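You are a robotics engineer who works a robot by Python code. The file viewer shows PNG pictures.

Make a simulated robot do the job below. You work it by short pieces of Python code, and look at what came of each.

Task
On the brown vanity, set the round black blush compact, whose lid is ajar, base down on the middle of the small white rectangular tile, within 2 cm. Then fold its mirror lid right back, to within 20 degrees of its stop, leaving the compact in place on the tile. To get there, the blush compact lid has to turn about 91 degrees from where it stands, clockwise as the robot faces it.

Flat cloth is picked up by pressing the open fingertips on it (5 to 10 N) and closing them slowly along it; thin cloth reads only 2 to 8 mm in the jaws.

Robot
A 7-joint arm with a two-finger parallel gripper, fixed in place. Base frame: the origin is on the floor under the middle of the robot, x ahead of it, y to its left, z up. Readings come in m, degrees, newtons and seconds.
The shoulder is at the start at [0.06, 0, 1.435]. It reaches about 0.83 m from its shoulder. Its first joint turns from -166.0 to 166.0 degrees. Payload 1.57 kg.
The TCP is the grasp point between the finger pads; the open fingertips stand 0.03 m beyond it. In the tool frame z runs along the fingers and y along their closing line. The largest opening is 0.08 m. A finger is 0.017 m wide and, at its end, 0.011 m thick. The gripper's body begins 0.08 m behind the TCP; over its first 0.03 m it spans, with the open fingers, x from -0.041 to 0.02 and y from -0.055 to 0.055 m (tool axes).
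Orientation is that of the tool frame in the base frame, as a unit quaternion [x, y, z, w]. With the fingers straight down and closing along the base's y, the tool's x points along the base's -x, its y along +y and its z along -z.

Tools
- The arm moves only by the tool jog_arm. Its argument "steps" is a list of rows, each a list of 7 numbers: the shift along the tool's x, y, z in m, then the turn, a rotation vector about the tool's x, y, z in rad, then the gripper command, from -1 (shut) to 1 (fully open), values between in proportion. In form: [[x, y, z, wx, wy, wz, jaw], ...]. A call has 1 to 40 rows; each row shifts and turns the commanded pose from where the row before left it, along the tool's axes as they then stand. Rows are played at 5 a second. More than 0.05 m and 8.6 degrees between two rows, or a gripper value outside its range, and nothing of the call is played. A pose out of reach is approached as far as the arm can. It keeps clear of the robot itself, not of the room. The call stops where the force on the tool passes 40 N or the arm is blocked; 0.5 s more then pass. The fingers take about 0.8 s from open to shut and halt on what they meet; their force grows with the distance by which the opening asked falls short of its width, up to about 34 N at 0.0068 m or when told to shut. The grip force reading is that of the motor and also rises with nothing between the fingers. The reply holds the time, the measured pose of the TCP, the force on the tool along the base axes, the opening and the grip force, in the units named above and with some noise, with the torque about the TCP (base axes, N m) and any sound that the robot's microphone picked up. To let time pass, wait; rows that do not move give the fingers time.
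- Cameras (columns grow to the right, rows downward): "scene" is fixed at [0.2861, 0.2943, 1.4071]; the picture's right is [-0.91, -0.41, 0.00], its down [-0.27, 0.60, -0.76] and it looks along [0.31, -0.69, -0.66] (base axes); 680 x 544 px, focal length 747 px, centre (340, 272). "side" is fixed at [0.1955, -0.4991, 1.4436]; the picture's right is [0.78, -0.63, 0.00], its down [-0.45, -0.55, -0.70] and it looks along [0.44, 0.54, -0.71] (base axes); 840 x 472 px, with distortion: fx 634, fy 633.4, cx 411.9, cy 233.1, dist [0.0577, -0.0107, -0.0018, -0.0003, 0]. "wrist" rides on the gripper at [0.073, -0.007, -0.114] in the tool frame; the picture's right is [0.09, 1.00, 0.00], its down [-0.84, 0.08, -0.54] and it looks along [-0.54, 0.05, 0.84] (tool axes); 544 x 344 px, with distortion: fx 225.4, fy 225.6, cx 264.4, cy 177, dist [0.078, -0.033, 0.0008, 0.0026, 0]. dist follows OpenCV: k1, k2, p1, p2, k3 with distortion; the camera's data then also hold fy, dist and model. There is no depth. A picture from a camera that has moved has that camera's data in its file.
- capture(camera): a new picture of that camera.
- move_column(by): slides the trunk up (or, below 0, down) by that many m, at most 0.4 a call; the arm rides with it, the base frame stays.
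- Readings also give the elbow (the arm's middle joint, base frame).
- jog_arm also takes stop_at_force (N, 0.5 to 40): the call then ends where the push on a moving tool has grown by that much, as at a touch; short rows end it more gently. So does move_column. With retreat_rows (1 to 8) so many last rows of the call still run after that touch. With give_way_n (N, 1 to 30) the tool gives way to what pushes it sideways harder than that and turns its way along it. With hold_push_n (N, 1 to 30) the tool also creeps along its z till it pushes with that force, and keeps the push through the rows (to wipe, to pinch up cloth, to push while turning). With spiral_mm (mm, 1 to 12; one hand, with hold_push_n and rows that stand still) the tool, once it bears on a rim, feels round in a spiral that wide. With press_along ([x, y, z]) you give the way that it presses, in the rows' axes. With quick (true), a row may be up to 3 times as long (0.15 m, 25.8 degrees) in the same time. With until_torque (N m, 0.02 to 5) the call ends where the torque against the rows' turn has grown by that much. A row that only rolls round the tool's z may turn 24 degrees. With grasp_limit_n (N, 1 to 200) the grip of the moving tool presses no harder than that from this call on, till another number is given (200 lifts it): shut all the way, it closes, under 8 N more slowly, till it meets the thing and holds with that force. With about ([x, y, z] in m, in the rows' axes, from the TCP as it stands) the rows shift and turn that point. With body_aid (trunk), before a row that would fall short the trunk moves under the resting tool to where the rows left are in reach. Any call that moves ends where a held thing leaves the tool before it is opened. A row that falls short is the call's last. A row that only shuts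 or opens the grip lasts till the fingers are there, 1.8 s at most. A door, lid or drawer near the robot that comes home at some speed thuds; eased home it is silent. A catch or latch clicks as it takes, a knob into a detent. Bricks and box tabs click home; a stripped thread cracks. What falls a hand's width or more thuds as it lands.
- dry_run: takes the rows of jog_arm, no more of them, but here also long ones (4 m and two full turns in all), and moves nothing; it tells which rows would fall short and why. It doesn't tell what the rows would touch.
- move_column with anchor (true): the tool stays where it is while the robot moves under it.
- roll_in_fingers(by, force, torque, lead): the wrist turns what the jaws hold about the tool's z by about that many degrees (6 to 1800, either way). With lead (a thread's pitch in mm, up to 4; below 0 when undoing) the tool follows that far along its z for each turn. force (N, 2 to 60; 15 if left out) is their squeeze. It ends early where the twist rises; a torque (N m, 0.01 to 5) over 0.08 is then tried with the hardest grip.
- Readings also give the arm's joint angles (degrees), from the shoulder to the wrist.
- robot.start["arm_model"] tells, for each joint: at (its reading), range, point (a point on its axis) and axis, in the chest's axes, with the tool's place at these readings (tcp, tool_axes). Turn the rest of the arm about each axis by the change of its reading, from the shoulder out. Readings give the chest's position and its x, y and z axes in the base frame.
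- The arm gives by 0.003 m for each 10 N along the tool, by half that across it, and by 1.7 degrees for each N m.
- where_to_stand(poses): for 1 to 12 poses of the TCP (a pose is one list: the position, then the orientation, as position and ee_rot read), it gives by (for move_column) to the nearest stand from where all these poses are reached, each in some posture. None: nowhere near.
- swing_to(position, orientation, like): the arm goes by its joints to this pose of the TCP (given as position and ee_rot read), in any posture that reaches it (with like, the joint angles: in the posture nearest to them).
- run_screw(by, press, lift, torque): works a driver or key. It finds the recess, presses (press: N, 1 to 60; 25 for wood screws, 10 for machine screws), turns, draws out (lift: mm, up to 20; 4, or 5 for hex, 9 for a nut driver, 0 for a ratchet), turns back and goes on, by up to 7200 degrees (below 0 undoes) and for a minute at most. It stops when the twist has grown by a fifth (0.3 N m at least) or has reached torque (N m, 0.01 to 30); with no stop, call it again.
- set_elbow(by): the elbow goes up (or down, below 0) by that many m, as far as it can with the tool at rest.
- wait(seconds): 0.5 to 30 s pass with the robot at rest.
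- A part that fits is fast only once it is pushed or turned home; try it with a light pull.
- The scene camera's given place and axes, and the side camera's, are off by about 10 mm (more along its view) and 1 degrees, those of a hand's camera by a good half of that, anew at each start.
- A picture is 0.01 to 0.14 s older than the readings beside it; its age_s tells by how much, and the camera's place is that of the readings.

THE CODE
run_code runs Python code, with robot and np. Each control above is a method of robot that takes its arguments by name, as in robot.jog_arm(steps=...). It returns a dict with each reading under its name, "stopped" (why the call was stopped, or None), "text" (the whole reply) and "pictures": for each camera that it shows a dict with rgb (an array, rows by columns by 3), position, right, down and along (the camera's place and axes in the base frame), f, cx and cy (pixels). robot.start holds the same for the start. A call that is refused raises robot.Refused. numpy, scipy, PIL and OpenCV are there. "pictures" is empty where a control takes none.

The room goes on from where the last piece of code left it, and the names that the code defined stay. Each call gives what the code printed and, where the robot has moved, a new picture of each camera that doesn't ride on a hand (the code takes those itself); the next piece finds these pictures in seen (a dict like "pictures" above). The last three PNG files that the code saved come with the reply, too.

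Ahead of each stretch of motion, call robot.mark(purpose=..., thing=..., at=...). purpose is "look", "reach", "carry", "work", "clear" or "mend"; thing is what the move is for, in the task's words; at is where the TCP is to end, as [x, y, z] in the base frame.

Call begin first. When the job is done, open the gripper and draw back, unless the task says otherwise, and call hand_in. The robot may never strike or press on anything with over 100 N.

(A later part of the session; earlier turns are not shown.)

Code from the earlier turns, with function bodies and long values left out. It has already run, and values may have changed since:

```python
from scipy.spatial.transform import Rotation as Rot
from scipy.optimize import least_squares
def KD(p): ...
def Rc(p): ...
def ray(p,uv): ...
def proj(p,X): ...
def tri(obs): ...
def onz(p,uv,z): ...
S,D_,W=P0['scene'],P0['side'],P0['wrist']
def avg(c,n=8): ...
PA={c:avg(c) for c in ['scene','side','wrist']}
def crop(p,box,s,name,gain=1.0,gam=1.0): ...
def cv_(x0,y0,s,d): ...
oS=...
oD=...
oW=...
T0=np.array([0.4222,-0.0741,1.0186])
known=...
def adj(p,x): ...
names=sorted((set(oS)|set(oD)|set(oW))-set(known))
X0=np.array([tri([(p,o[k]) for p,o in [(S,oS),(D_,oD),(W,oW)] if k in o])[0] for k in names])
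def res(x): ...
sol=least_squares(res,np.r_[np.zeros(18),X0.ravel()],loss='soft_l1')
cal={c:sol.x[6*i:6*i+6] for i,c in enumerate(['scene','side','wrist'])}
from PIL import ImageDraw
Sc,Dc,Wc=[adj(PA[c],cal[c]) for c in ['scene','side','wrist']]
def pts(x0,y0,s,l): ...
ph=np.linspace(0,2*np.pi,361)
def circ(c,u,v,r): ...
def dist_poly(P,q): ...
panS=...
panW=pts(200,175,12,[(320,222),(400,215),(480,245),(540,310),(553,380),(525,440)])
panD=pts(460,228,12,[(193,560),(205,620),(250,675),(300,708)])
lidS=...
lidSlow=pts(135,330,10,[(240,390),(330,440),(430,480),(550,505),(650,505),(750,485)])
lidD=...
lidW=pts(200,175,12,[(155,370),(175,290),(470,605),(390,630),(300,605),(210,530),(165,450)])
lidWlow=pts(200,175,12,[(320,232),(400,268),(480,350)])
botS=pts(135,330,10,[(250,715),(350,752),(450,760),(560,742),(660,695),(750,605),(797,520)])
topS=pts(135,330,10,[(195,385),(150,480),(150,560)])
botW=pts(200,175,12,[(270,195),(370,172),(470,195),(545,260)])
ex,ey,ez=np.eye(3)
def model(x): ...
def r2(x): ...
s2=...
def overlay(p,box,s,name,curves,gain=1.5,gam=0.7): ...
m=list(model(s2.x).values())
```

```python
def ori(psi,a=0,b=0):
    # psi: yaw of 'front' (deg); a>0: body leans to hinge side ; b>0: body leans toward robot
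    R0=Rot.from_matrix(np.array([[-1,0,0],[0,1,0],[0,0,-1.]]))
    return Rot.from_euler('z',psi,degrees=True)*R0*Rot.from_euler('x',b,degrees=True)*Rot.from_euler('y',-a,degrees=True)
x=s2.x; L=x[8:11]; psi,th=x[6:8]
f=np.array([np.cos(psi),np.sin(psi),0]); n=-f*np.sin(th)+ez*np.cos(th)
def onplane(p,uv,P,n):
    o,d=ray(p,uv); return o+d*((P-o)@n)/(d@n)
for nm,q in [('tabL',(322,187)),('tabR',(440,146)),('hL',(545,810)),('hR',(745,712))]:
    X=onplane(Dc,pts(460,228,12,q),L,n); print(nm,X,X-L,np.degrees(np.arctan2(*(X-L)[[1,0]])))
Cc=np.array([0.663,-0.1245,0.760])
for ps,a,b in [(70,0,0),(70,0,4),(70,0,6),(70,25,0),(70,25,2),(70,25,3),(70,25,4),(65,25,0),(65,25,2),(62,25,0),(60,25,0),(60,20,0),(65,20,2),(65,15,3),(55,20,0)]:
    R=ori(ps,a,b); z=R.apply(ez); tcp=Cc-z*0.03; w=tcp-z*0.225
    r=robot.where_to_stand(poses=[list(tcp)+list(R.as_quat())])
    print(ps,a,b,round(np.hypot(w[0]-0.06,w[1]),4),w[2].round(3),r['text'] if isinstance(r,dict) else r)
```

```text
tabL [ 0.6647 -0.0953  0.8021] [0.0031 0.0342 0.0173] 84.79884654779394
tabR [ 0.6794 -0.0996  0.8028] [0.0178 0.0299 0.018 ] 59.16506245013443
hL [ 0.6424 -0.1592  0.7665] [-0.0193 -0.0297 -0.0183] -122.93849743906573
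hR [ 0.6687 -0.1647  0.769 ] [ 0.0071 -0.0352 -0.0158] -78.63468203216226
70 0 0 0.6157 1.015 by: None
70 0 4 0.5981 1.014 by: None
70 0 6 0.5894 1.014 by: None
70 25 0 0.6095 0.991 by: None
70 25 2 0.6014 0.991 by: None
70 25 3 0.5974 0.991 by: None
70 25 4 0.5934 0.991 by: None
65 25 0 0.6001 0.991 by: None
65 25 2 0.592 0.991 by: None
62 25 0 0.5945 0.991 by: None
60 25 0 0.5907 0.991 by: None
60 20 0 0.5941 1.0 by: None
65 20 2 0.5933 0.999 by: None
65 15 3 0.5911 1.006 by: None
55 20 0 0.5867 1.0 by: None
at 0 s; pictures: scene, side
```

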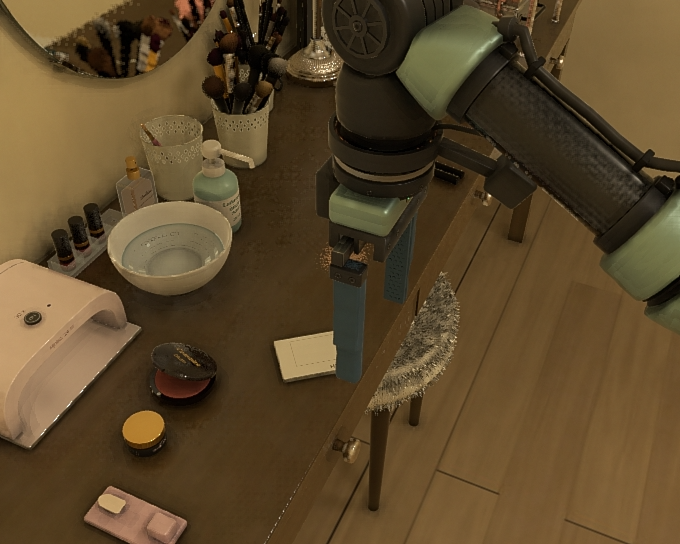

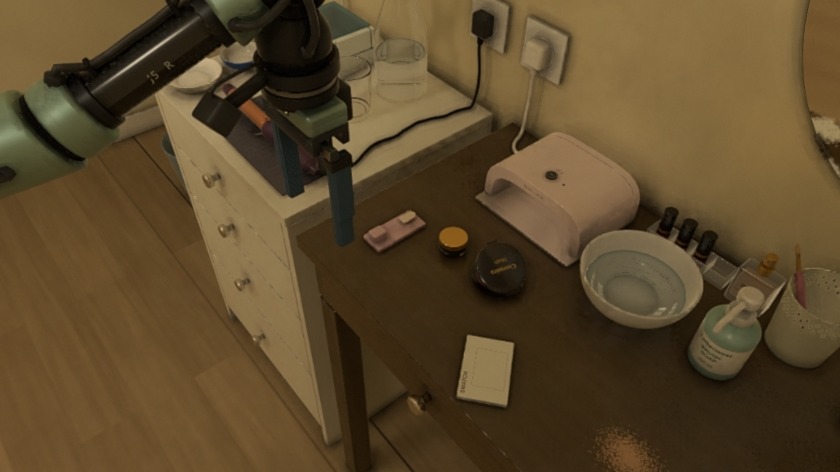

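```python
def rows_to(p0,R0,p1,R1,n,jaw=1.0):
    rows=[];pp=np.array(p0,float);Rp=R0
    rv=(R0.inv()*R1).as_rotvec()
    for i in range(1,n+1):
        s=i/n; p=np.array(p0)+(np.array(p1)-np.array(p0))*s; R=R0*Rot.from_rotvec(rv*s)
        rows.append(list(Rp.inv().apply(p-pp))+list((Rp.inv()*R).as_rotvec())+[jaw]); pp=p;Rp=R
    return rows
p0=np.array(robot.start['position']);R0=Rot.from_quat(robot.start['ee_rot'])
for ps,a,b in [(70,0,8),(70,0,10),(70,0,12),(70,0,15),(70,0,20),(70,0,30),(65,25,5),(65,25,8),(50,25,0),(45,30,0),(-12,20,0),(-12,30,0)]:
    R=ori(ps,a,b); z=R.apply(ez); tcp=Cc-z*0.03; w=tcp-z*0.225
    r=robot.where_to_stand(poses=[list(tcp)+list(R.as_quat())])
    print(ps,a,b,round(np.hypot(w[0]-0.06,w[1]),4),w[2].round(3),r['text'])
for ps,a,b in [(70,0,6),(65,25,2),(70,25,4)]:
    R=ori(ps,a,b); z=R.apply(ez); tcp=Cc-z*0.03
    r=robot.dry_run(steps=rows_to(p0,R0,tcp+[0,0,0.4],R,20))
    print(ps,a,b,r['text'])
```

```text
70 0 8 0.5806 1.013 by: None
70 0 10 0.5719 1.011 by: -0.4
70 0 12 0.5633 1.009 by: -0.4
70 0 15 0.5505 1.006 by: -0.4
70 0 20 0.5296 1.0 by: -0.4
70 0 30 0.4899 0.981 by: -0.4
65 25 5 0.58 0.99 by: None
65 25 8 0.568 0.989 by: -0.4
50 25 0 0.5725 0.991 by: None
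45 30 0 0.556 0.981 by: -0.4
-12 20 0 0.5285 1.0 by: -0.4
-12 30 0 0.4882 0.981 by: -0.4
70 0 6 every row is in reach
65 25 2 every row is in reach
70 25 4 every row is in reach
at 0 s; pictures: scene, side
```

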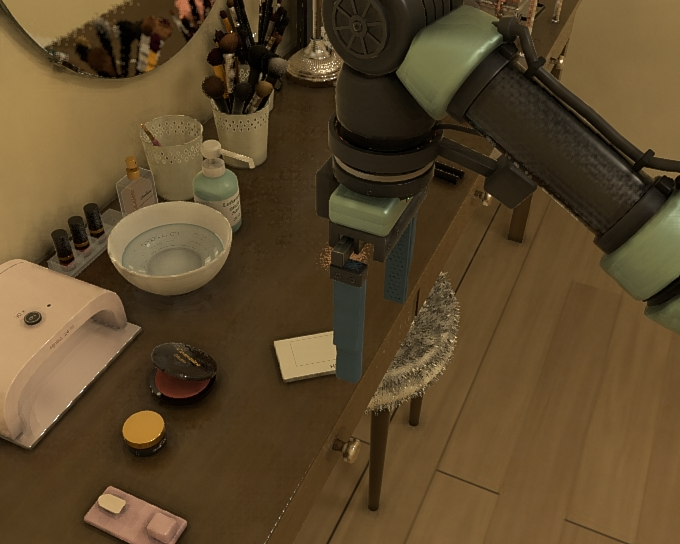

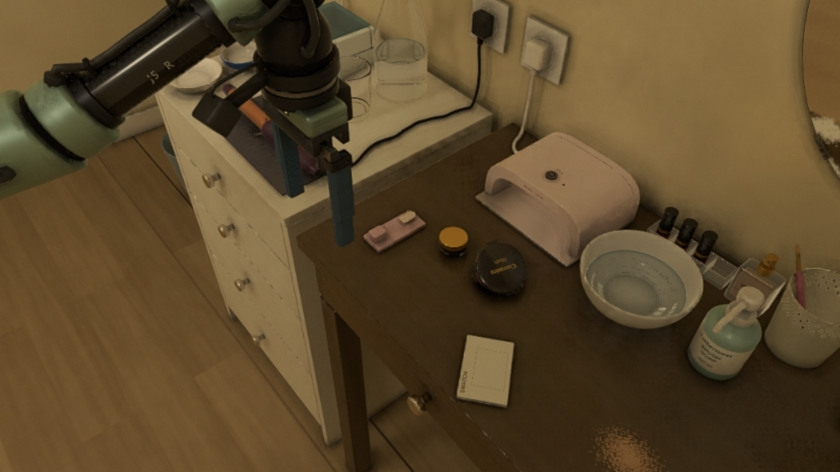

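```python
for ps,a,b in [(70,0,4),(70,25,3),(70,25,2),(65,25,0),(66,25,1),(62,25,0),(66,25,2),(66,30,1.5),(66,20,2)]:
    R=ori(ps,a,b); z=R.apply(ez); tcp=Cc-z*0.03; w=tcp-z*0.225
    for dz in [0.36,0.4,0.44]:
        r=robot.dry_run(steps=rows_to(p0,R0,tcp+[0,0,dz],R,20))
        print(ps,a,b,round(np.hypot(w[0]-0.06,w[1]),4),dz,round(np.linalg.norm(w+[0,0,dz]-[0.06,0,1.435]),4),r['text'][:230])
```

```text
70 0 4 0.5981 0.36 0.6012 every row is in reach
70 0 4 0.5981 0.4 0.5985 every row is in reach
70 0 4 0.5981 0.44 0.5984 every row is in reach
70 25 3 0.5974 0.36 0.6033 every row is in reach
70 25 3 0.5974 0.4 0.599 every row is in reach
70 25 3 0.5974 0.44 0.5974 every row is in reach
70 25 2 0.6014 0.36 0.6073 would fall short: row 20 (row 20: the arm is stretched; short by 0.004 m and 1.0 degrees; the last pose is in reach with the trunk moved by -0.05 m; with body_aid the robot looks for a place from which the rows are in reach)
70 25 2 0.6014 0.4 0.603 every row is in reach
70 25 2 0.6014 0.44 0.6014 every row is in reach
65 25 0 0.6001 0.36 0.6059 would fall short: row 20 (row 20: the arm is stretched; short by 0.003 m and 1.0 degrees; the last pose is in reach with the trunk moved by -0.05 m; with body_aid the robot looks for a place from which the rows are in reach)
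65 25 0 0.6001 0.4 0.6017 every row is in reach
65 25 0 0.6001 0.44 0.6001 every row is in reach
66 25 1 0.5979 0.36 0.6038 every row is in reach
66 25 1 0.5979 0.4 0.5996 every row is in reach
66 25 1 0.5979 0.44 0.598 every row is in reach
62 25 0 0.5945 0.36 0.6004 every row is in reach
62 25 0 0.5945 0.4 0.5961 every row is in reach
62 25 0 0.5945 0.44 0.5945 every row is in reach
66 25 2 0.5939 0.36 0.5998 every row is in reach
66 25 2 0.5939 0.4 0.5955 every row is in reach
66 25 2 0.5939 0.44 0.5939 every row is in reach
66 30 1.5 0.5957 0.36 0.6031 every row is in reach
66 30 1.5 0.5957 0.4 0.5982 every row is in reach
66 30 1.5 0.5957 0.44 0.5959 every row is in reach
66 20 2 0.5948 0.36 0.5996 every row is in reach
66 20 2 0.5948 0.4 0.5959 every row is in reach
66 20 2 0.5948 0.44 0.5948 every row is in reach
at 0 s; pictures: scene, side
```

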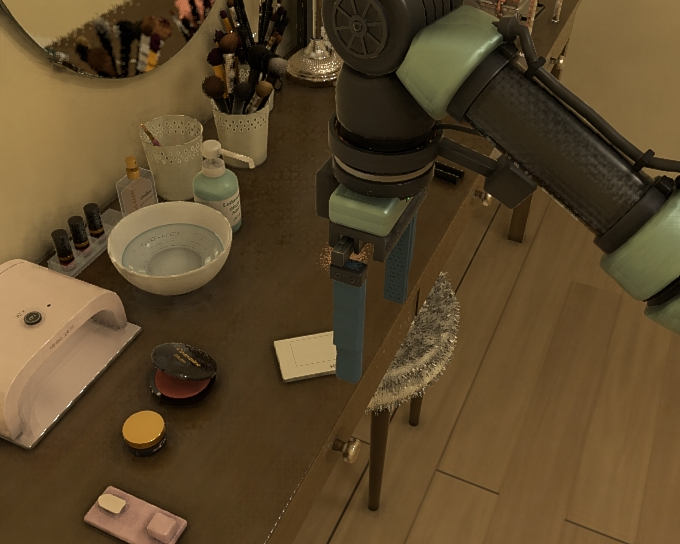

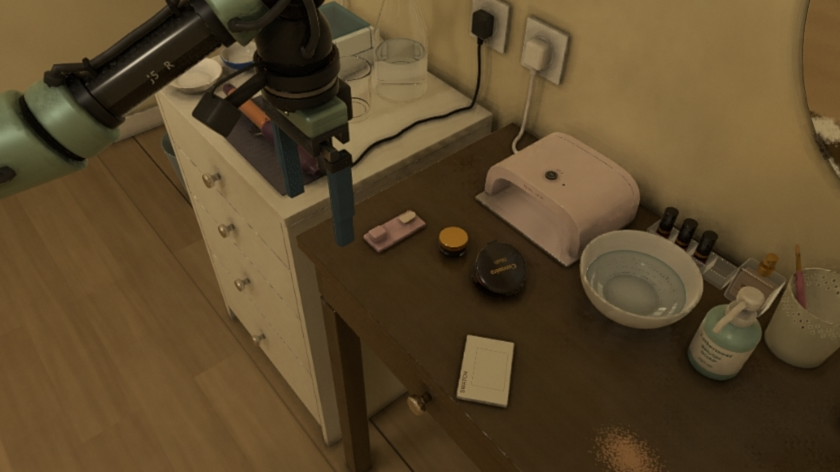

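```python
def path_rows(p0,R0,wps,jaw0=1.0):
    # wps: list of (p,R,n,jaw)
    rows=[]
    for p,R,n,j in wps:
        rows+=rows_to(p0,R0,p,R,n,j); p0,R0=np.array(p),R
    return rows
Rg=ori(68,25,3); zg=Rg.apply(ez)
G=Cc-zg*0.03; PG=G-zg*0.085
A=PG+np.array([-0.03,0.008,0.155])
print(G,PG,A)
for nm,p,dz in [('A',A,0),('A2',A,0.245),('PG',PG,.4),('G',G,.4)]:
    w=p-zg*0.225+[0,0,dz]-[0.06,0,1.435]; print(nm,w,np.linalg.norm(w))
up=np.array([0,0,0.4])
Tile=np.array([0.5453,-0.2232,0.766])
Rp_=ori(68,25,0)
wps=[(A,Rg,6,1),(A+[0,0,.245],Rg,5,1),(PG+up,Rg,2,1),(G+up,Rg,3,1),(G+up+[-0.02,-0.02,0.04],Rg,2,1),(Tile-zg*.03+up+[0,0,.04],Rp_,4,1),(Tile-zg*.03+up,Rp_,2,1)]
print(robot.dry_run(steps=path_rows(p0,R0,wps))['text'])
f68=np.array([np.cos(np.radians(68)),np.sin(np.radians(68)),0])
for al in [30,40,45]:
    Ro=ori(68,-al,0); zo=Ro.apply(ez)
    w2=wps+[(Tile-zg*.09+up,Rp_,2,1),(Tile+f68*0.06+[0,0,0.06]-zo*.03+up,Ro,4,1),(Tile+f68*0.025+[0,0,0.02]-zo*.03+up,Ro,2,1),(Tile-f68*0.0+[0,0,0.06]-zo*.03+up,Ro,2,1),(Tile-f68*0.065+[0,0,0.06]-zo*.03+up,Ro,2,1)]
    print(al,robot.dry_run(steps=path_rows(p0,R0,w2))['text'])
```

```text
[ 0.6569 -0.1357  0.7872] [ 0.6397 -0.1675  0.8641] [ 0.6097 -0.1595  1.0191]
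A [ 0.5042 -0.2437 -0.2123] 0.5989010058191564
A2 [ 0.5042 -0.2437  0.0327] 0.560973586135532
PG [ 0.5342 -0.2517  0.0327] 0.5914452953055476
G [ 0.5514 -0.2199 -0.0442] 0.5952849867956521
every row is in reach
30 every row is in reach
40 every row is in reach
45 every row is in reach
at 0 s; pictures: scene, side
```

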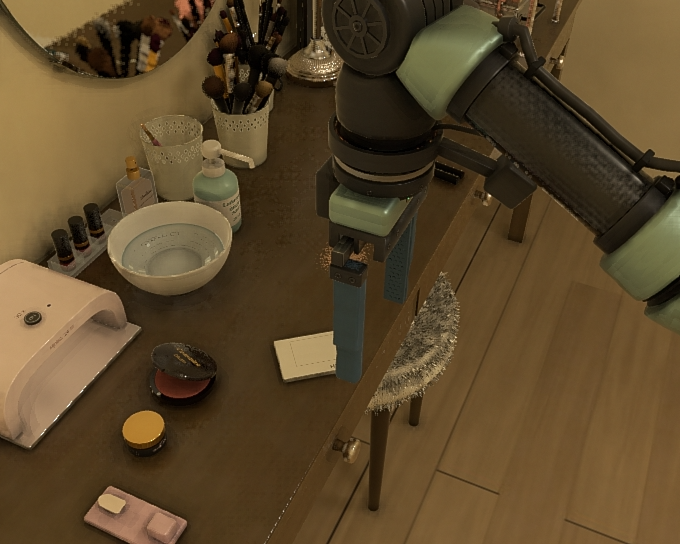

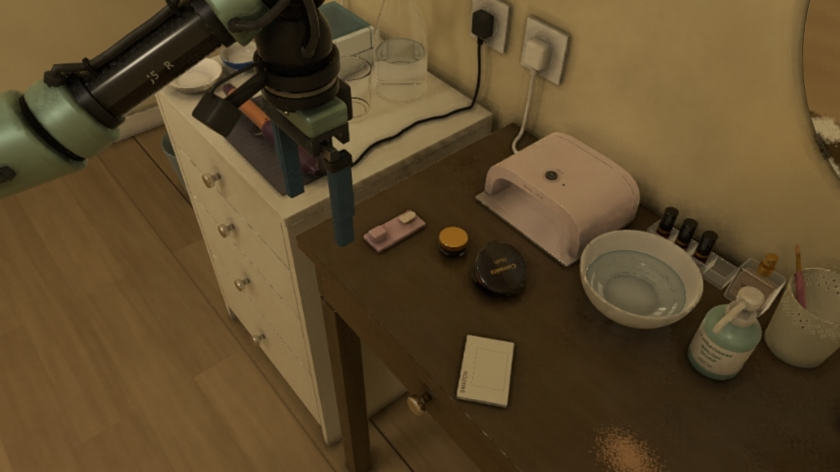

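```python
st={'p':p0.copy(),'R':R0}
log=[]
def show(r):
    print({k:r[k] for k in ['stopped','time_s','position','ee_rot','wrist_force','wrist_torque','opening','grip_force','joint angles','elbow','chest position']})
    t=[l for l in r['text'].split('\n') if not l.split(':')[0] in r]
    if t: print(t)
def sync(r):
    st['p']=np.array(r['position']);st['R']=Rot.from_quat(r['ee_rot']);st['r']=r;log.append(r)
def rows_from(poses,jaws):
    rows=[];pp,Rp=st['p'],st['R']
    if np.isscalar(jaws): jaws=[jaws]*len(poses)
    for (p,R),j in zip(poses,jaws):
        rows.append([float(v) for v in list(Rp.inv().apply(np.array(p)-pp))+list((Rp.inv()*R).as_rotvec())+[j]]);pp,Rp=np.array(p),R
    return rows
def ease(s): return 0.5*s+0.5*(3*s*s-2*s**3)
def line(p1,R1,n,p0=None,R0=None,e=ease):
    p0=st['p'] if p0 is None else p0; R0=st['R'] if R0 is None else R0
    rv=(R0.inv()*R1).as_rotvec()
    return [(p0+(np.array(p1)-p0)*e(i/n),R0*Rot.from_rotvec(rv*e(i/n))) for i in range(1,n+1)]
def go(poses,jaws,**kw):
    r=robot.jog_arm(steps=rows_from(poses,jaws),**kw); sync(r); show(r)
    print('err',st['p']-poses[-1][0],np.degrees((poses[-1][1].inv()*st['R']).as_rotvec())); return r
def snap(n=4):
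    out={}
    for c in ['scene','side','wrist']: out[c]=avg(c,n)
    out['p']=st['p'].copy();out['R']=st['R'];return out
A=PG+np.array([-0.035,0.01,0.155])
robot.mark(purpose='reach',thing='blush compact',at=[float(v) for v in G])
go(line(A,Rg,13),1.0)
V1=snap()
crop(V1['wrist'],(0,0,544,344),2,'c.png',1.3,0.8)
```

```text
{'stopped': None, 'time_s': 3.1, 'position': [0.6052, -0.1569, 1.0198], 'ee_rot': [-0.553, 0.805, 0.099, 0.192], 'wrist_force': [-0.4, -0.4, -0.2], 'wrist_torque': [0.03, 0.02, 0.0], 'opening': 0.08, 'grip_force': 0.1, 'joint angles': [25.0, 53.4, 2.1, 31.6, 23.4, -84.4, -97.3], 'elbow': [0.2964, -0.113, 1.2798], 'chest position': [-0.0009, 0.0002, 1.4354]}
err [0.0005 0.0006 0.0007] [-0.0983  0.2128 -0.2937]
at 3 s; pictures: scene, side, c.png
```

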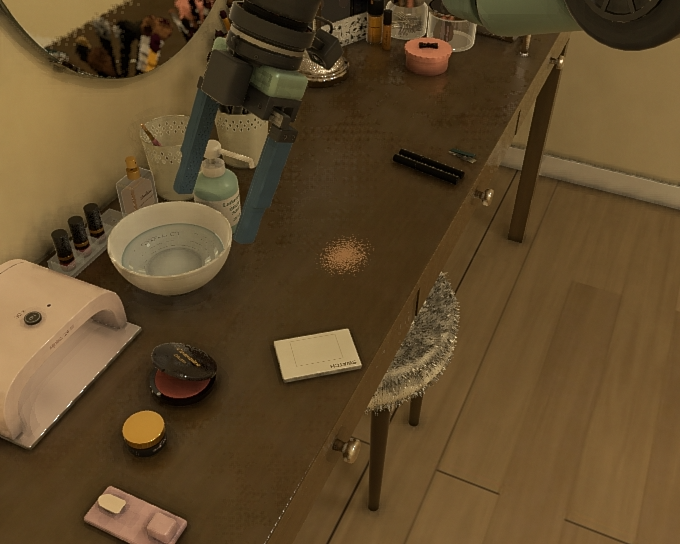

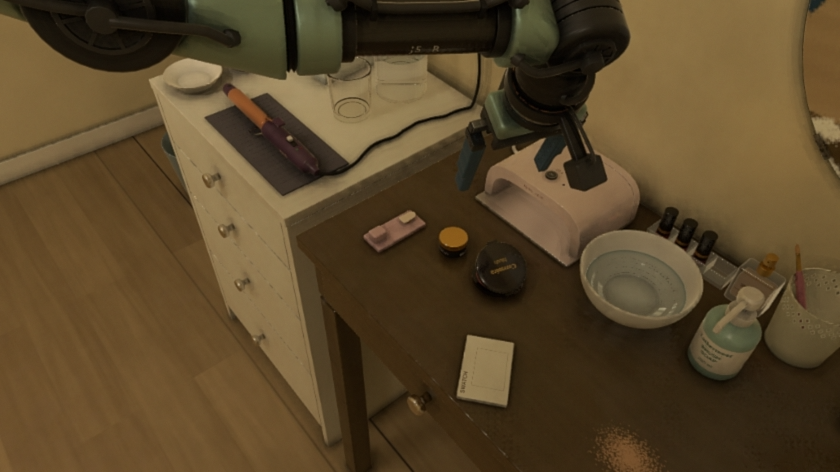

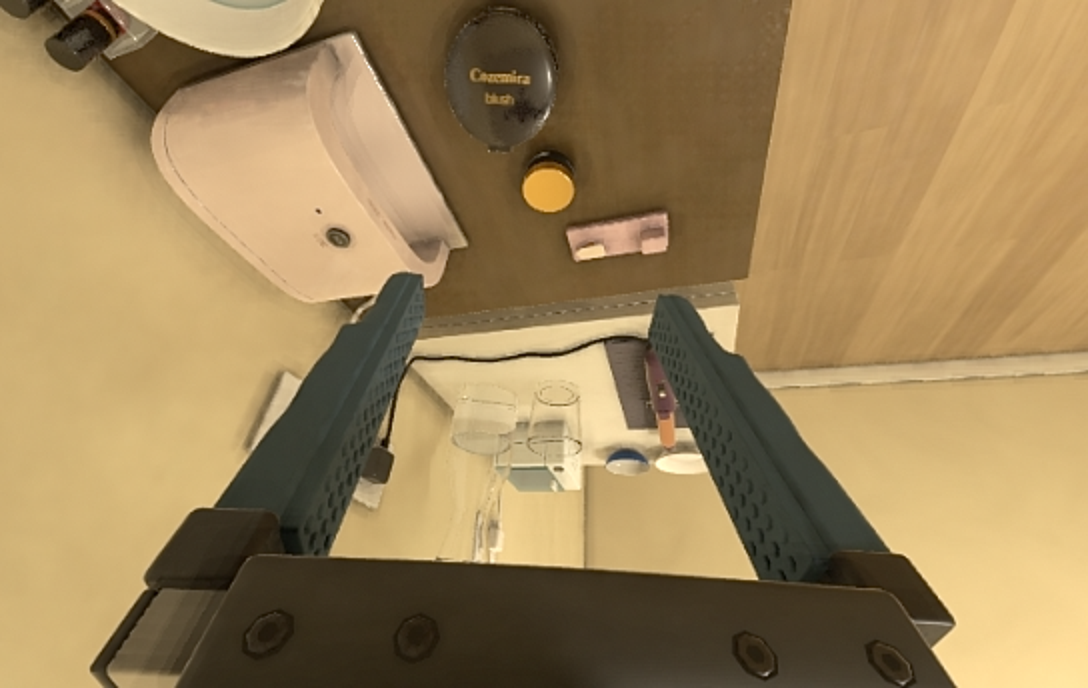

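```python
r=robot.move_column(by=-0.25,anchor=True); sync(r); show(r)
if r['stopped'] is None and abs(st['p'][2]-A[2])<0.01:
    r=robot.move_column(by=-0.15); sync(r); show(r)
V2=snap()
crop(V2['wrist'],(0,0,544,344),2,'c.png',1.3,0.8)
```

```text
{'stopped': None, 'time_s': 7.3, 'position': [0.6054, -0.1569, 1.0203], 'ee_rot': [-0.551, 0.806, 0.098, 0.192], 'wrist_force': [-0.1, 0.2, -0.6], 'wrist_torque': [0.01, 0.0, 0.02], 'opening': 0.08, 'grip_force': 0.1, 'joint angles': [30.4, 65.7, -10.1, 57.0, 38.3, -115.4, -75.8], 'elbow': [0.3108, -0.1391, 1.0918], 'chest position': [0.0006, 0.0001, 1.188]}
{'stopped': None, 'time_s': 9.9, 'position': [0.605, -0.1564, 0.8708], 'ee_rot': [-0.551, 0.806, 0.098, 0.192], 'wrist_force': [0.5, -0.3, -0.5], 'wrist_torque': [-0.01, -0.01, 0.05], 'opening': 0.08, 'grip_force': 0.1, 'joint angles': [30.9, 66.1, -11.1, 56.8, 39.4, -115.2, -75.3], 'elbow': [0.312, -0.1392, 0.94], 'chest position': [0.0008, -0.0003, 1.036]}
at 10 s; pictures: scene, side, c.png
```

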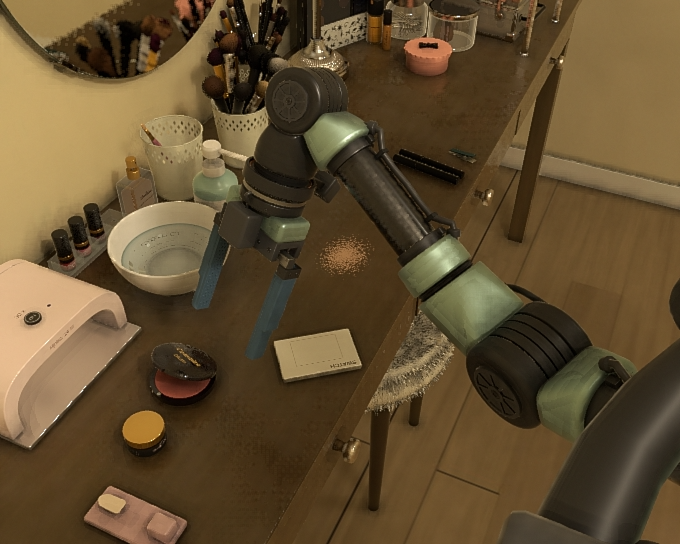

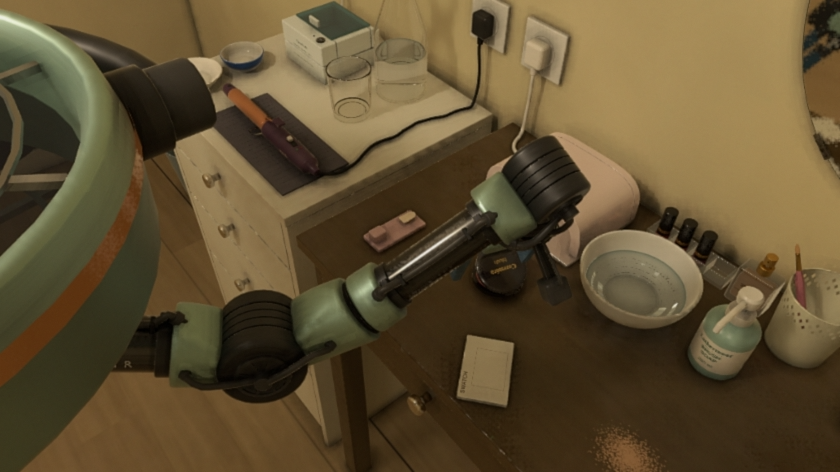

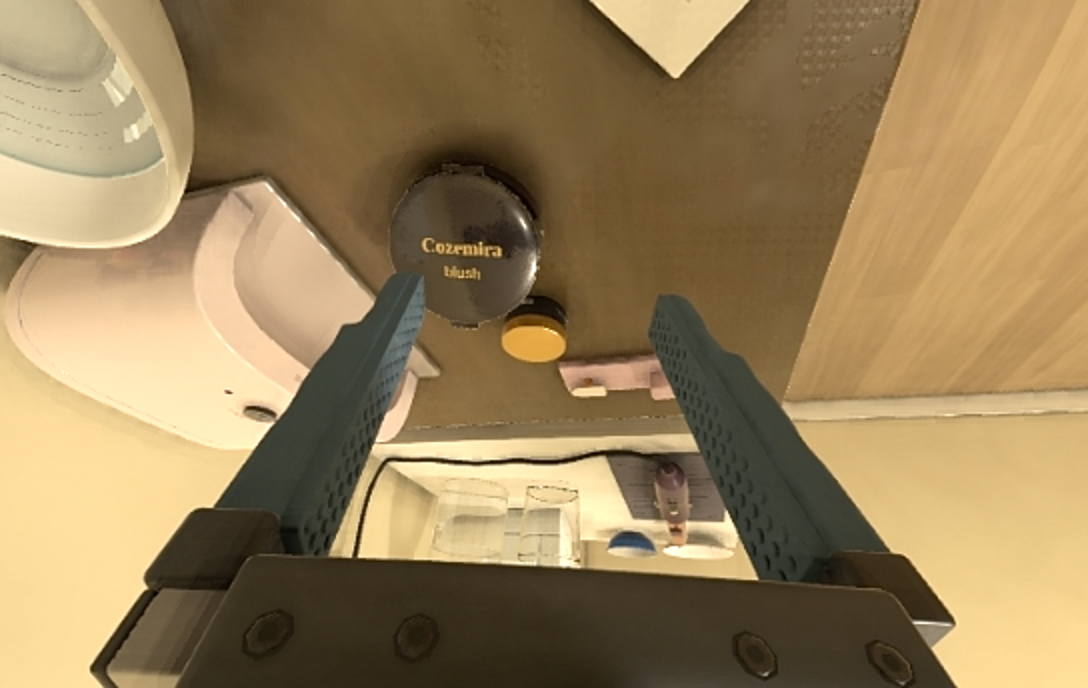

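```python
V2=snap(8)
W1=adj(V1['wrist'],cal['wrist']);W2=adj(V2['wrist'],cal['wrist'])
overlay(W2,(180,70,300,190),9,'a.png',m,1.1,0.7)
crop(V2['wrist'],(100,0,400,230),5,'b.png',1.1,0.8)
crop(V1['wrist'],(100,0,400,160),5,'c.png',1.1,0.8)
```

```text
at 10 s; pictures: a.png, b.png, c.png
```

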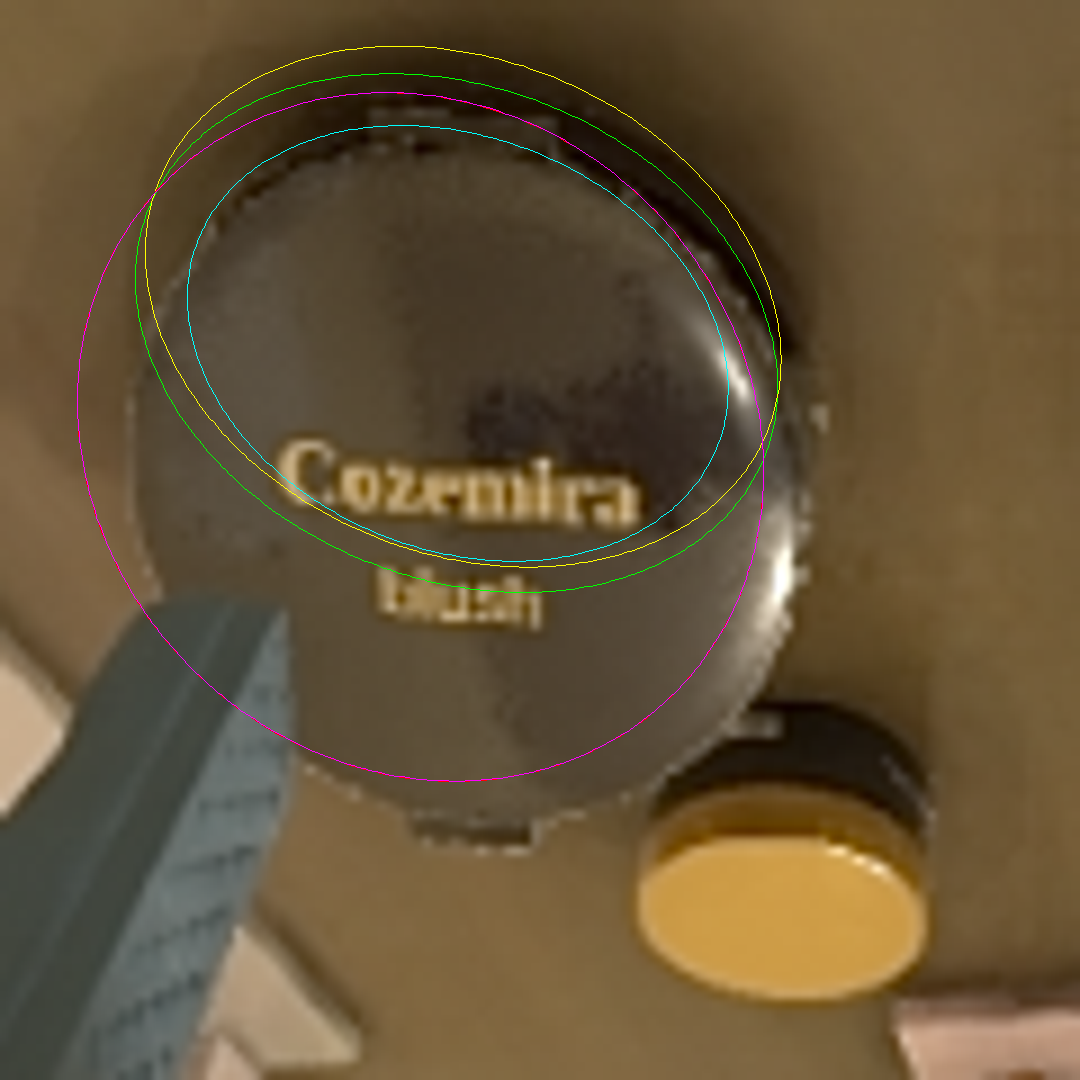

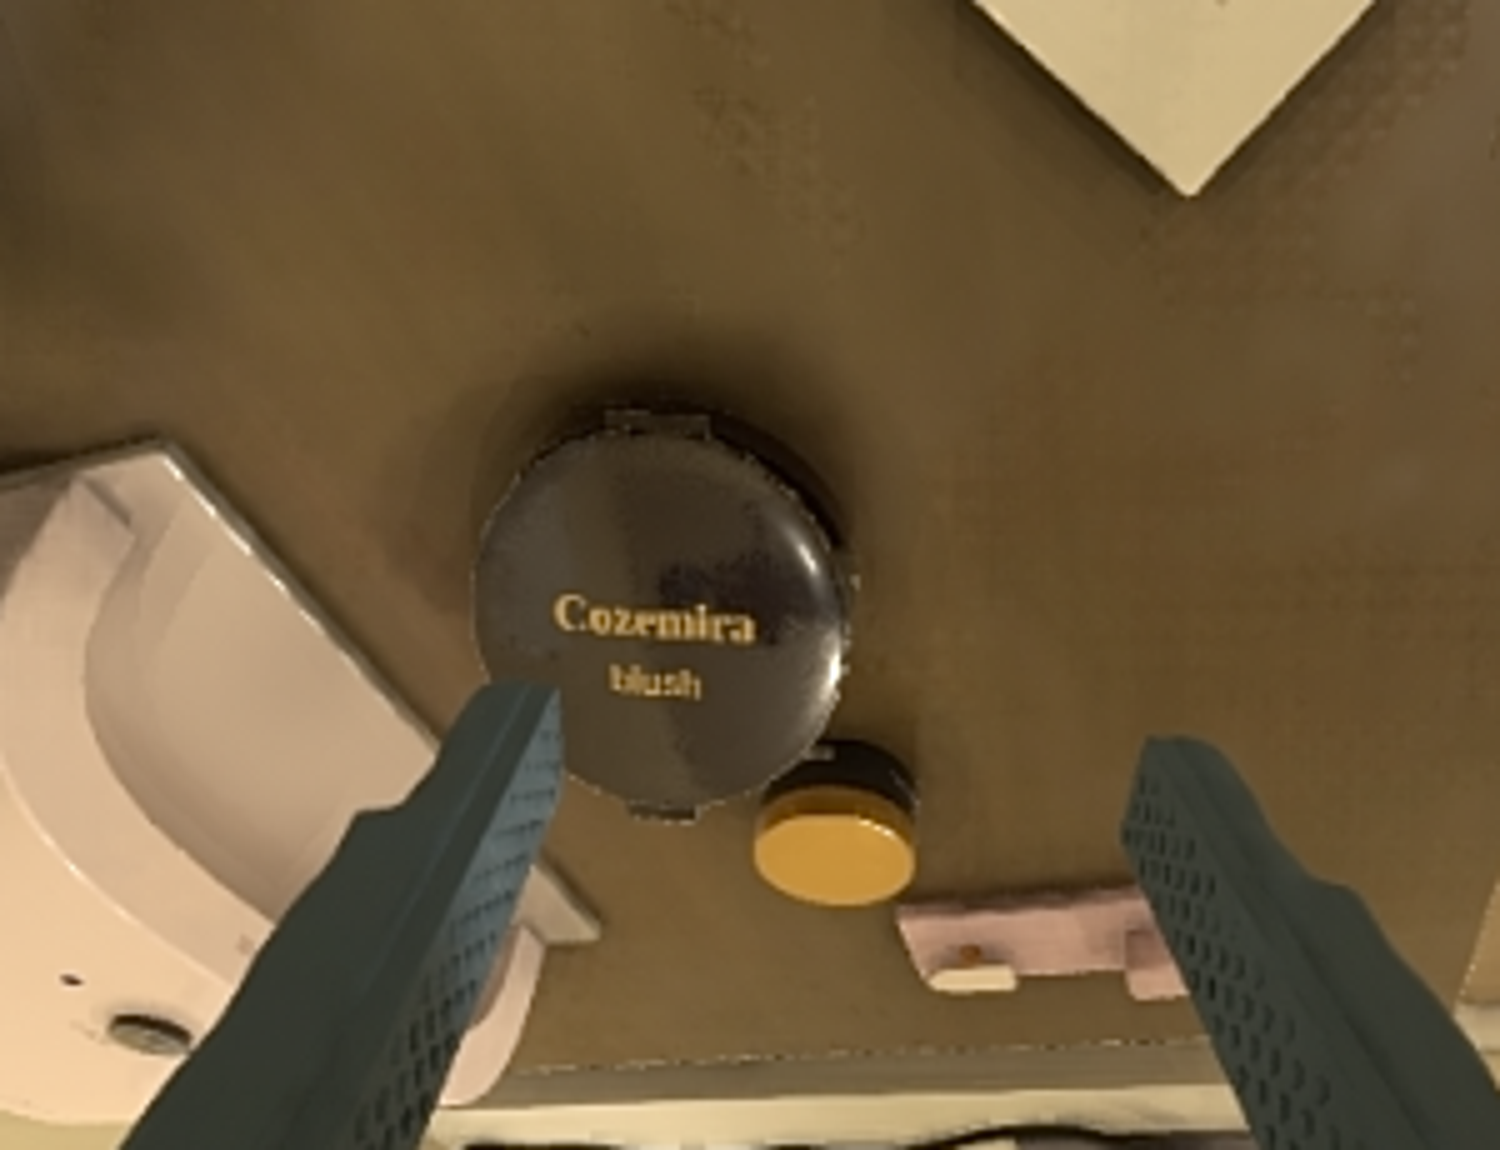

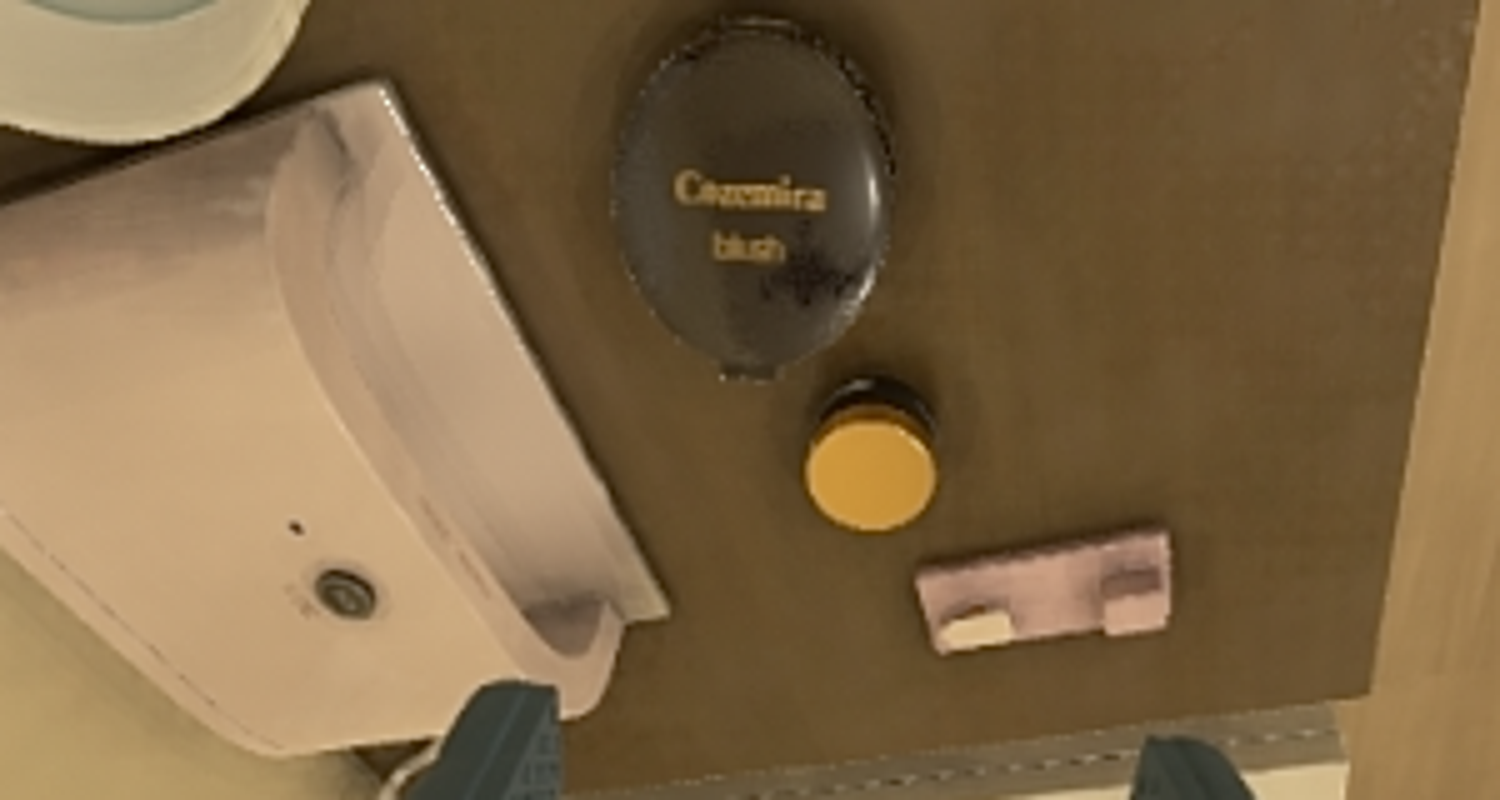

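```python
def tips(V,half=0.04):
    R=V['R'];p=V['p'];out=[]
    for sy in [-1,1]:
        out.append(np.array([p+R.apply([sx*0.0085,sy*yy,0.03]) for sx,yy in [(1,half),(-1,half),(-1,half+.011),(1,half+.011),(1,half)]]))
    return out
overlay(adj(V1['scene'],cal['scene']),(160,140,290,260),8,'a.png',tips(V1),1.3,0.8)
overlay(adj(V2['scene'],cal['scene']),(180,260,310,380),8,'b.png',tips(V2),1.3,0.8)
overlay(W2,(170,110,380,200),7,'c.png',tips(V2),1.3,0.8)
```

```text
at 10 s; pictures: a.png, b.png, c.png
```

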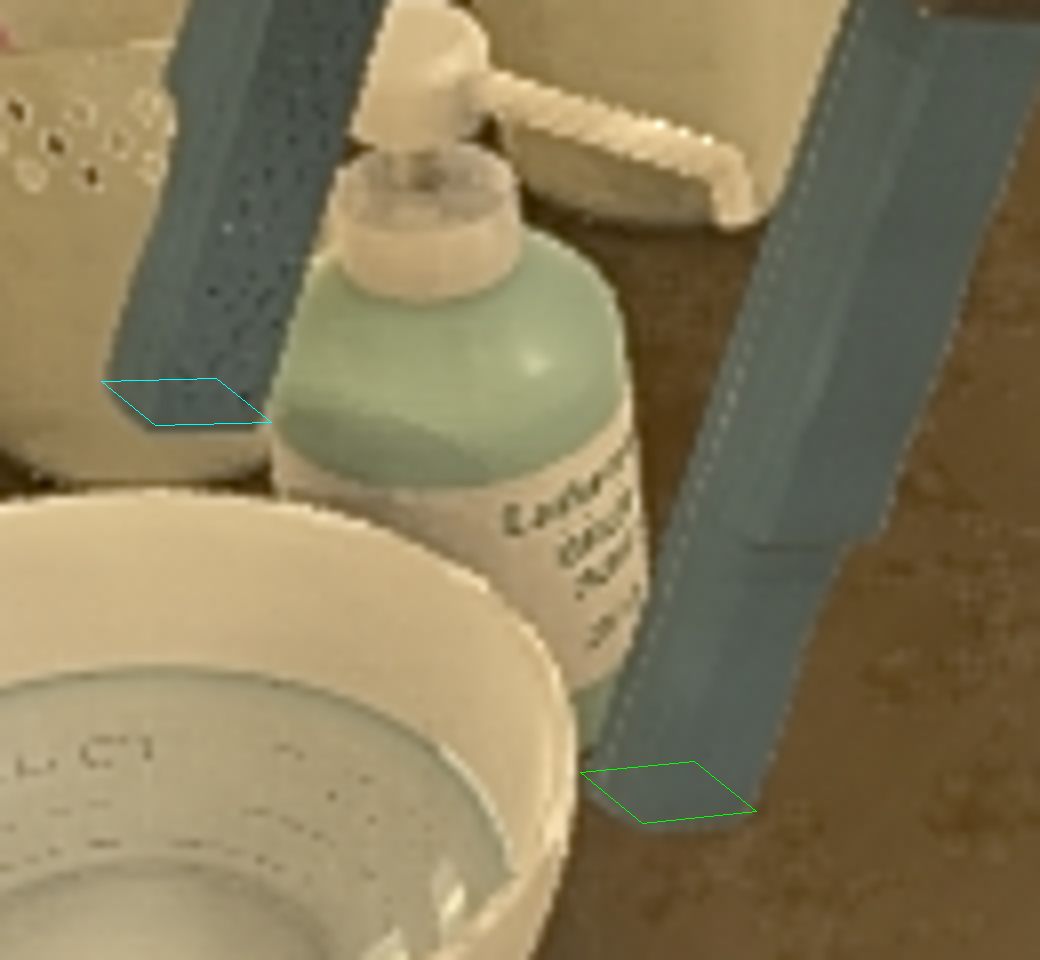

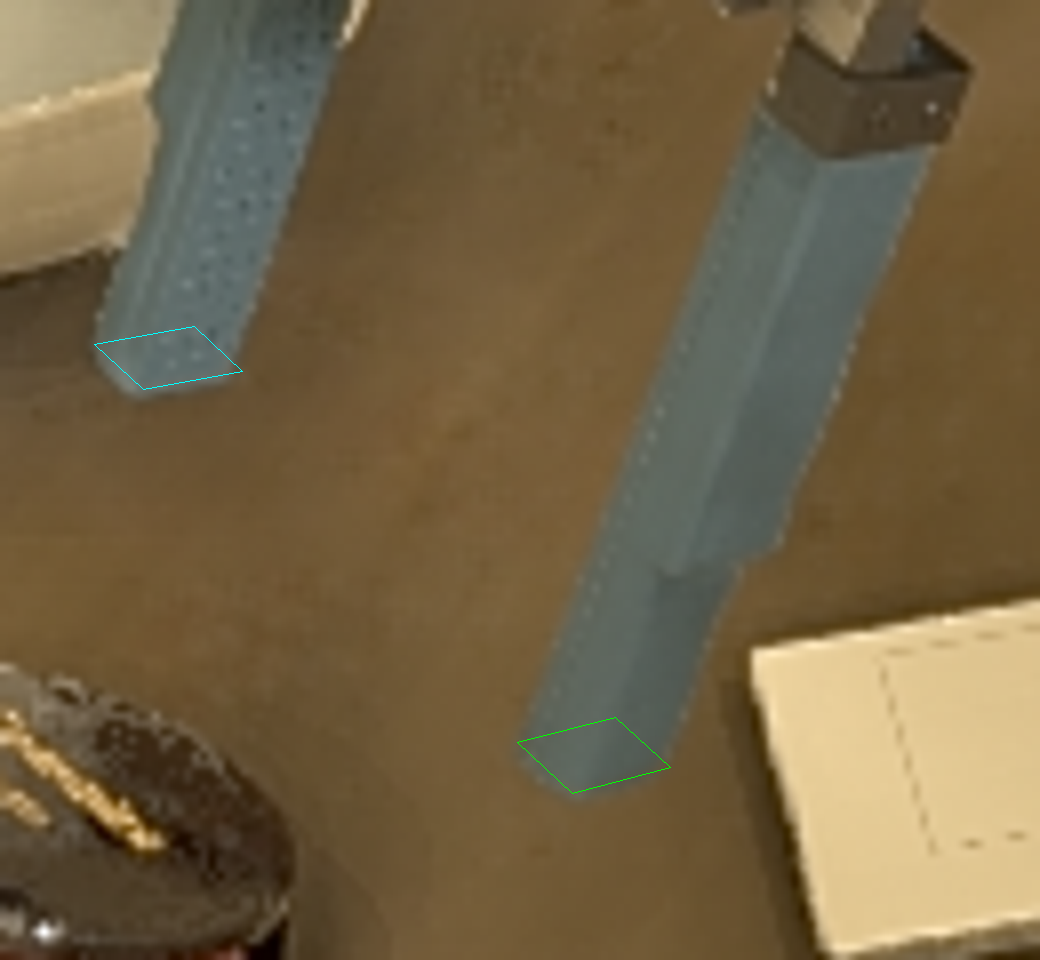

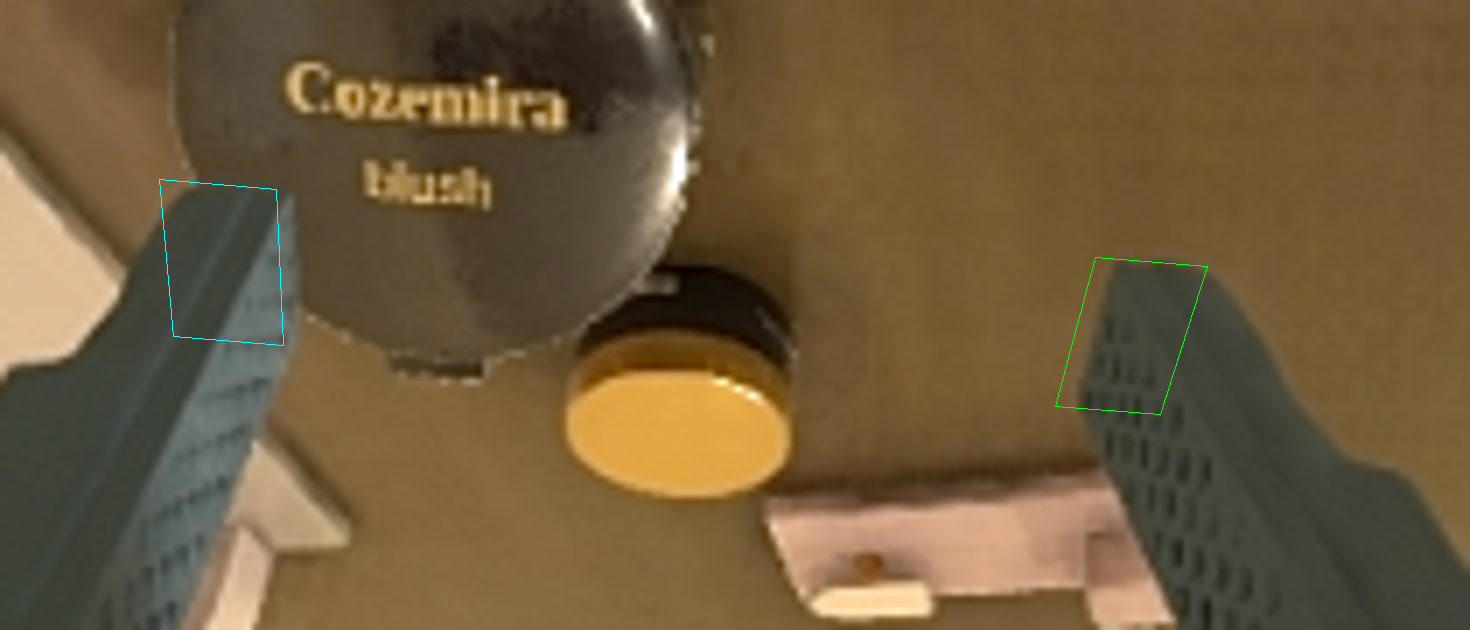

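```python
oS.update(cv_(135,330,10,dict(C=(440,200),a=(635,350))));oD.update(cv_(460,228,12,dict(C=(650,460),a=(385,530),tab1=(322,187),tab2=(440,146))));oW.update(cv_(200,175,12,dict(C=(270,497),a=(333,360))))
oW2=cv_(100,0,5,dict(lm=(163,441),lp=(601,937),led=(70,979),tb=(1189,197),db=(1222,2),jar=(835,859),nail=(974,978),C=(571,611),a=(742,628),tab2=(630,818),tab1=(697,822)))
oW1=cv_(100,0,5,dict(lm=(384,82),lp=(669,614),led=(295,527),btn=(345,594),jar=(871,473),nail=(977,631),blk=(1136,614),C=(688,187),a=(815,199),tab2=(721,376),tab1=(776,379)))
V0=dict(p=p0,R=R0,scene=PA['scene'],side=PA['side'],wrist=PA['wrist'])
Vs=[V0,V1,V2]
strip=lambda o:{k:v for k,v in o.items() if k not in known}
obs=[(0,'scene',strip(oS)),(0,'side',strip(oD)),(0,'wrist',strip(oW)),(1,'wrist',oW1),(2,'wrist',oW2)]
def tp(sx,y): return np.array([sx*0.0085,y,0.03])
fobs=[(0,'scene',tp(-1,-.04),oS['fRi_f']),(0,'scene',tp(1,-.04),oS['fRi_b']),(0,'side',tp(1,.04),oD['fLi_b']),(0,'side',tp(-1,.04),oD['fLi_f'])]
for t,q in [(tp(1,-.04),(294,192)),(tp(-1,-.04),(298,342)),(tp(1,.04),(1116,263)),(tp(-1,.04),(1079,402))]: fobs.append((2,'wrist',t,pts(170,110,7,q)))
tl=[tp(-1,-.051),tp(-1,-.04),tp(1,-.04),tp(-1,.04),tp(-1,.051),tp(1,.051)]
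for t,q in zip(tl,[(104,385),(150,432),(268,428),(580,785),(640,830),(752,820)]): fobs.append((1,'scene',t,pts(160,140,8,q)))
for t,q in zip(tl,[(94,352),(137,398),(238,378),(518,755),(574,800),(667,775)]): fobs.append((2,'scene',t,pts(180,260,8,q)))
CI={'scene':0,'side':1,'wrist':2}
def bundle():
    names=sorted(set().union(*[set(o) for _,_,o in obs]))
    X0=np.array([tri([(Vs[v][c],o[k]) for v,c,o in obs if k in o])[0] for k in names])
    nv=len(Vs)
    def cam(x,v,c,jit=True):
        xx=x[6*CI[c]:6*CI[c]+6].copy()
        if c=='wrist' and jit: xx=xx+x[18+6*v:24+6*v]
        return adj(Vs[v][c],xx)
    def res(x):
        r=[];X=dict(zip(names,x[18+6*nv:].reshape(-1,3)))
        for v,c,o in obs:
            ks=list(o); e=proj(cam(x,v,c),[X[k] for k in ks])-np.array([o[k] for k in ks])
            r+=list((e*np.array([1/1.5 if k=='knob' else 1/0.5 for k in ks])[:,None]).ravel())
        for v,c,t,q in fobs:
            r+=list((proj(cam(x,v,c,False),Vs[v]['p']+Vs[v]['R'].apply(t))[0]-q)/(0.7 if c=='wrist' else 1.2))
        for i,sc in enumerate([1,1,.6]):
            r+=list(x[6*i:6*i+3]/(np.array([.007,.007,.012])*sc))+list(x[6*i+3:6*i+6]/(0.012*sc))
        r+=list((x[18:18+6*nv].reshape(-1,6)/[.0004,.0004,.0004,.002,.002,.002]).ravel())
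        zt=[X[k][2] for k in ['ta','tb','tc','td','da','db']]
        r+=list((zt-np.mean(zt))/0.0005); r.append((X['lm'][2]-X['lp'][2])/0.0005)
        r+= [(X['p1'][2]-X['p2'][2])/0.001,(X['p3'][2]-X['p2'][2])/0.001]
        return np.array(r)
    sol=least_squares(res,np.r_[np.zeros(18+6*nv),X0.ravel()],loss='soft_l1',f_scale=2,x_scale=0.001)
    print(sol.cost,np.std(sol.fun)); print(sol.x[:18+6*nv].reshape(-1,6))
    X=dict(zip(names,sol.x[18+6*nv:].reshape(-1,3)))
    for k,v in X.items(): print(k,v)
    return sol,X,(lambda v,c:cam(sol.x,v,c))
sol,XB,cam=bundle()
cal={c:sol.x[6*i:6*i+6] for c,i in CI.items()}
Sc,Dc,Wc,W1,W2=cam(0,'scene'),cam(0,'side'),cam(0,'wrist'),cam(1,'wrist'),cam(2,'wrist')
lidW2=pts(180,70,9,[(150,320),(128,420),(135,520),(160,590),(300,762),(380,805),(600,812),(680,770),(750,705),(795,600),(805,480),(770,340),(700,255),(620,190),(280,180),(210,240)])
lidW1=pts(100,0,5,[(660,62),(625,130),(614,210),(630,285),(680,345),(820,345),(870,285),(888,210),(875,130),(830,65)])
botW2=pts(180,70,9,[(640,150),(720,215),(780,300)])
def r3(x):
    m=model(x); r=list(r2(x))
    for p,k,q in [(W2,'lid',lidW2),(W1,'lid',lidW1),(W2,'bot',botW2)]: r+=list(dist_poly(proj(p,m[k]),q))
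    return np.array(r)
s3=least_squares(r3,s2.x,x_scale=[.001]*6+[.05,.05]+[.001]*4,loss='soft_l1')
print(s3.x,np.degrees(s3.x[6:8]),np.std(s3.fun))
m=list(model(s3.x).values())
overlay(W2,(180,70,300,190),9,'a.png',m+tips(V2),1.1,0.6);overlay(Sc,(135,330,235,420),10,'b.png',m)
d=XB['C']-XB['a'];print('text dir',np.degrees(np.arctan2(d[1],d[0]))+90)
d=(XB['tab1']+XB['tab2'])/2-s3.x[8:11];print('tab dir',np.degrees(np.arctan2(d[1],d[0])),d)
```

```text
35.266326828614545 0.5782347988304617
[[ 0.0005  0.0087 -0.0007  0.006  -0.0022  0.0149]
 [-0.0025 -0.001   0.0102  0.0008 -0.0063  0.0058]
 [-0.0067 -0.0017  0.0017  0.0015 -0.007   0.0007]
 [ 0.0001  0.0001 -0.      0.0008 -0.0012 -0.    ]
 [ 0.0003  0.0001 -0.0002  0.0002 -0.0019 -0.0006]
 [-0.0003 -0.0002  0.     -0.0007  0.0021  0.0008]]
C [ 0.6724 -0.1382  0.7913]
a [ 0.6413 -0.1282  0.7921]
blk [0.5729 0.0394 0.7809]
btn [ 0.8053 -0.075   0.8416]
da [ 0.5799 -0.2216  0.7656]
db [ 0.5563 -0.1923  0.7654]
jar [ 0.6503 -0.0405  0.7835]
knob [ 0.4729 -0.1698  0.6854]
led [ 0.8053 -0.0988  0.8382]
lm [ 0.7508 -0.1693  0.7626]
lp [0.7505 0.0187 0.7629]
nail [0.6297 0.0397 0.7764]
p1 [ 0.9    -0.2192  0.8193]
p2 [ 0.9002 -0.249   0.8194]
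p3 [ 0.8998 -0.2799  0.8194]
ta [ 0.5976 -0.2157  0.7653]
tab1 [ 0.6609 -0.0953  0.8099]
tab2 [ 0.6744 -0.1     0.8108]
tb [ 0.5605 -0.1697  0.7653]
tc [ 0.5284 -0.2716  0.7654]
td [ 0.4902 -0.2264  0.7651]
[ 0.6608 -0.1224  0.7641  0.7678  0.036   0.0303  1.2228  0.4959  0.6587
 -0.1282  0.7902  0.0015] [70.0605 28.4112] 0.4938611969904245
text dir 72.12958077371746
tab dir 73.72927416050176 [0.0089 0.0305 0.0202]
at 10 s; pictures: a.png, b.png
```

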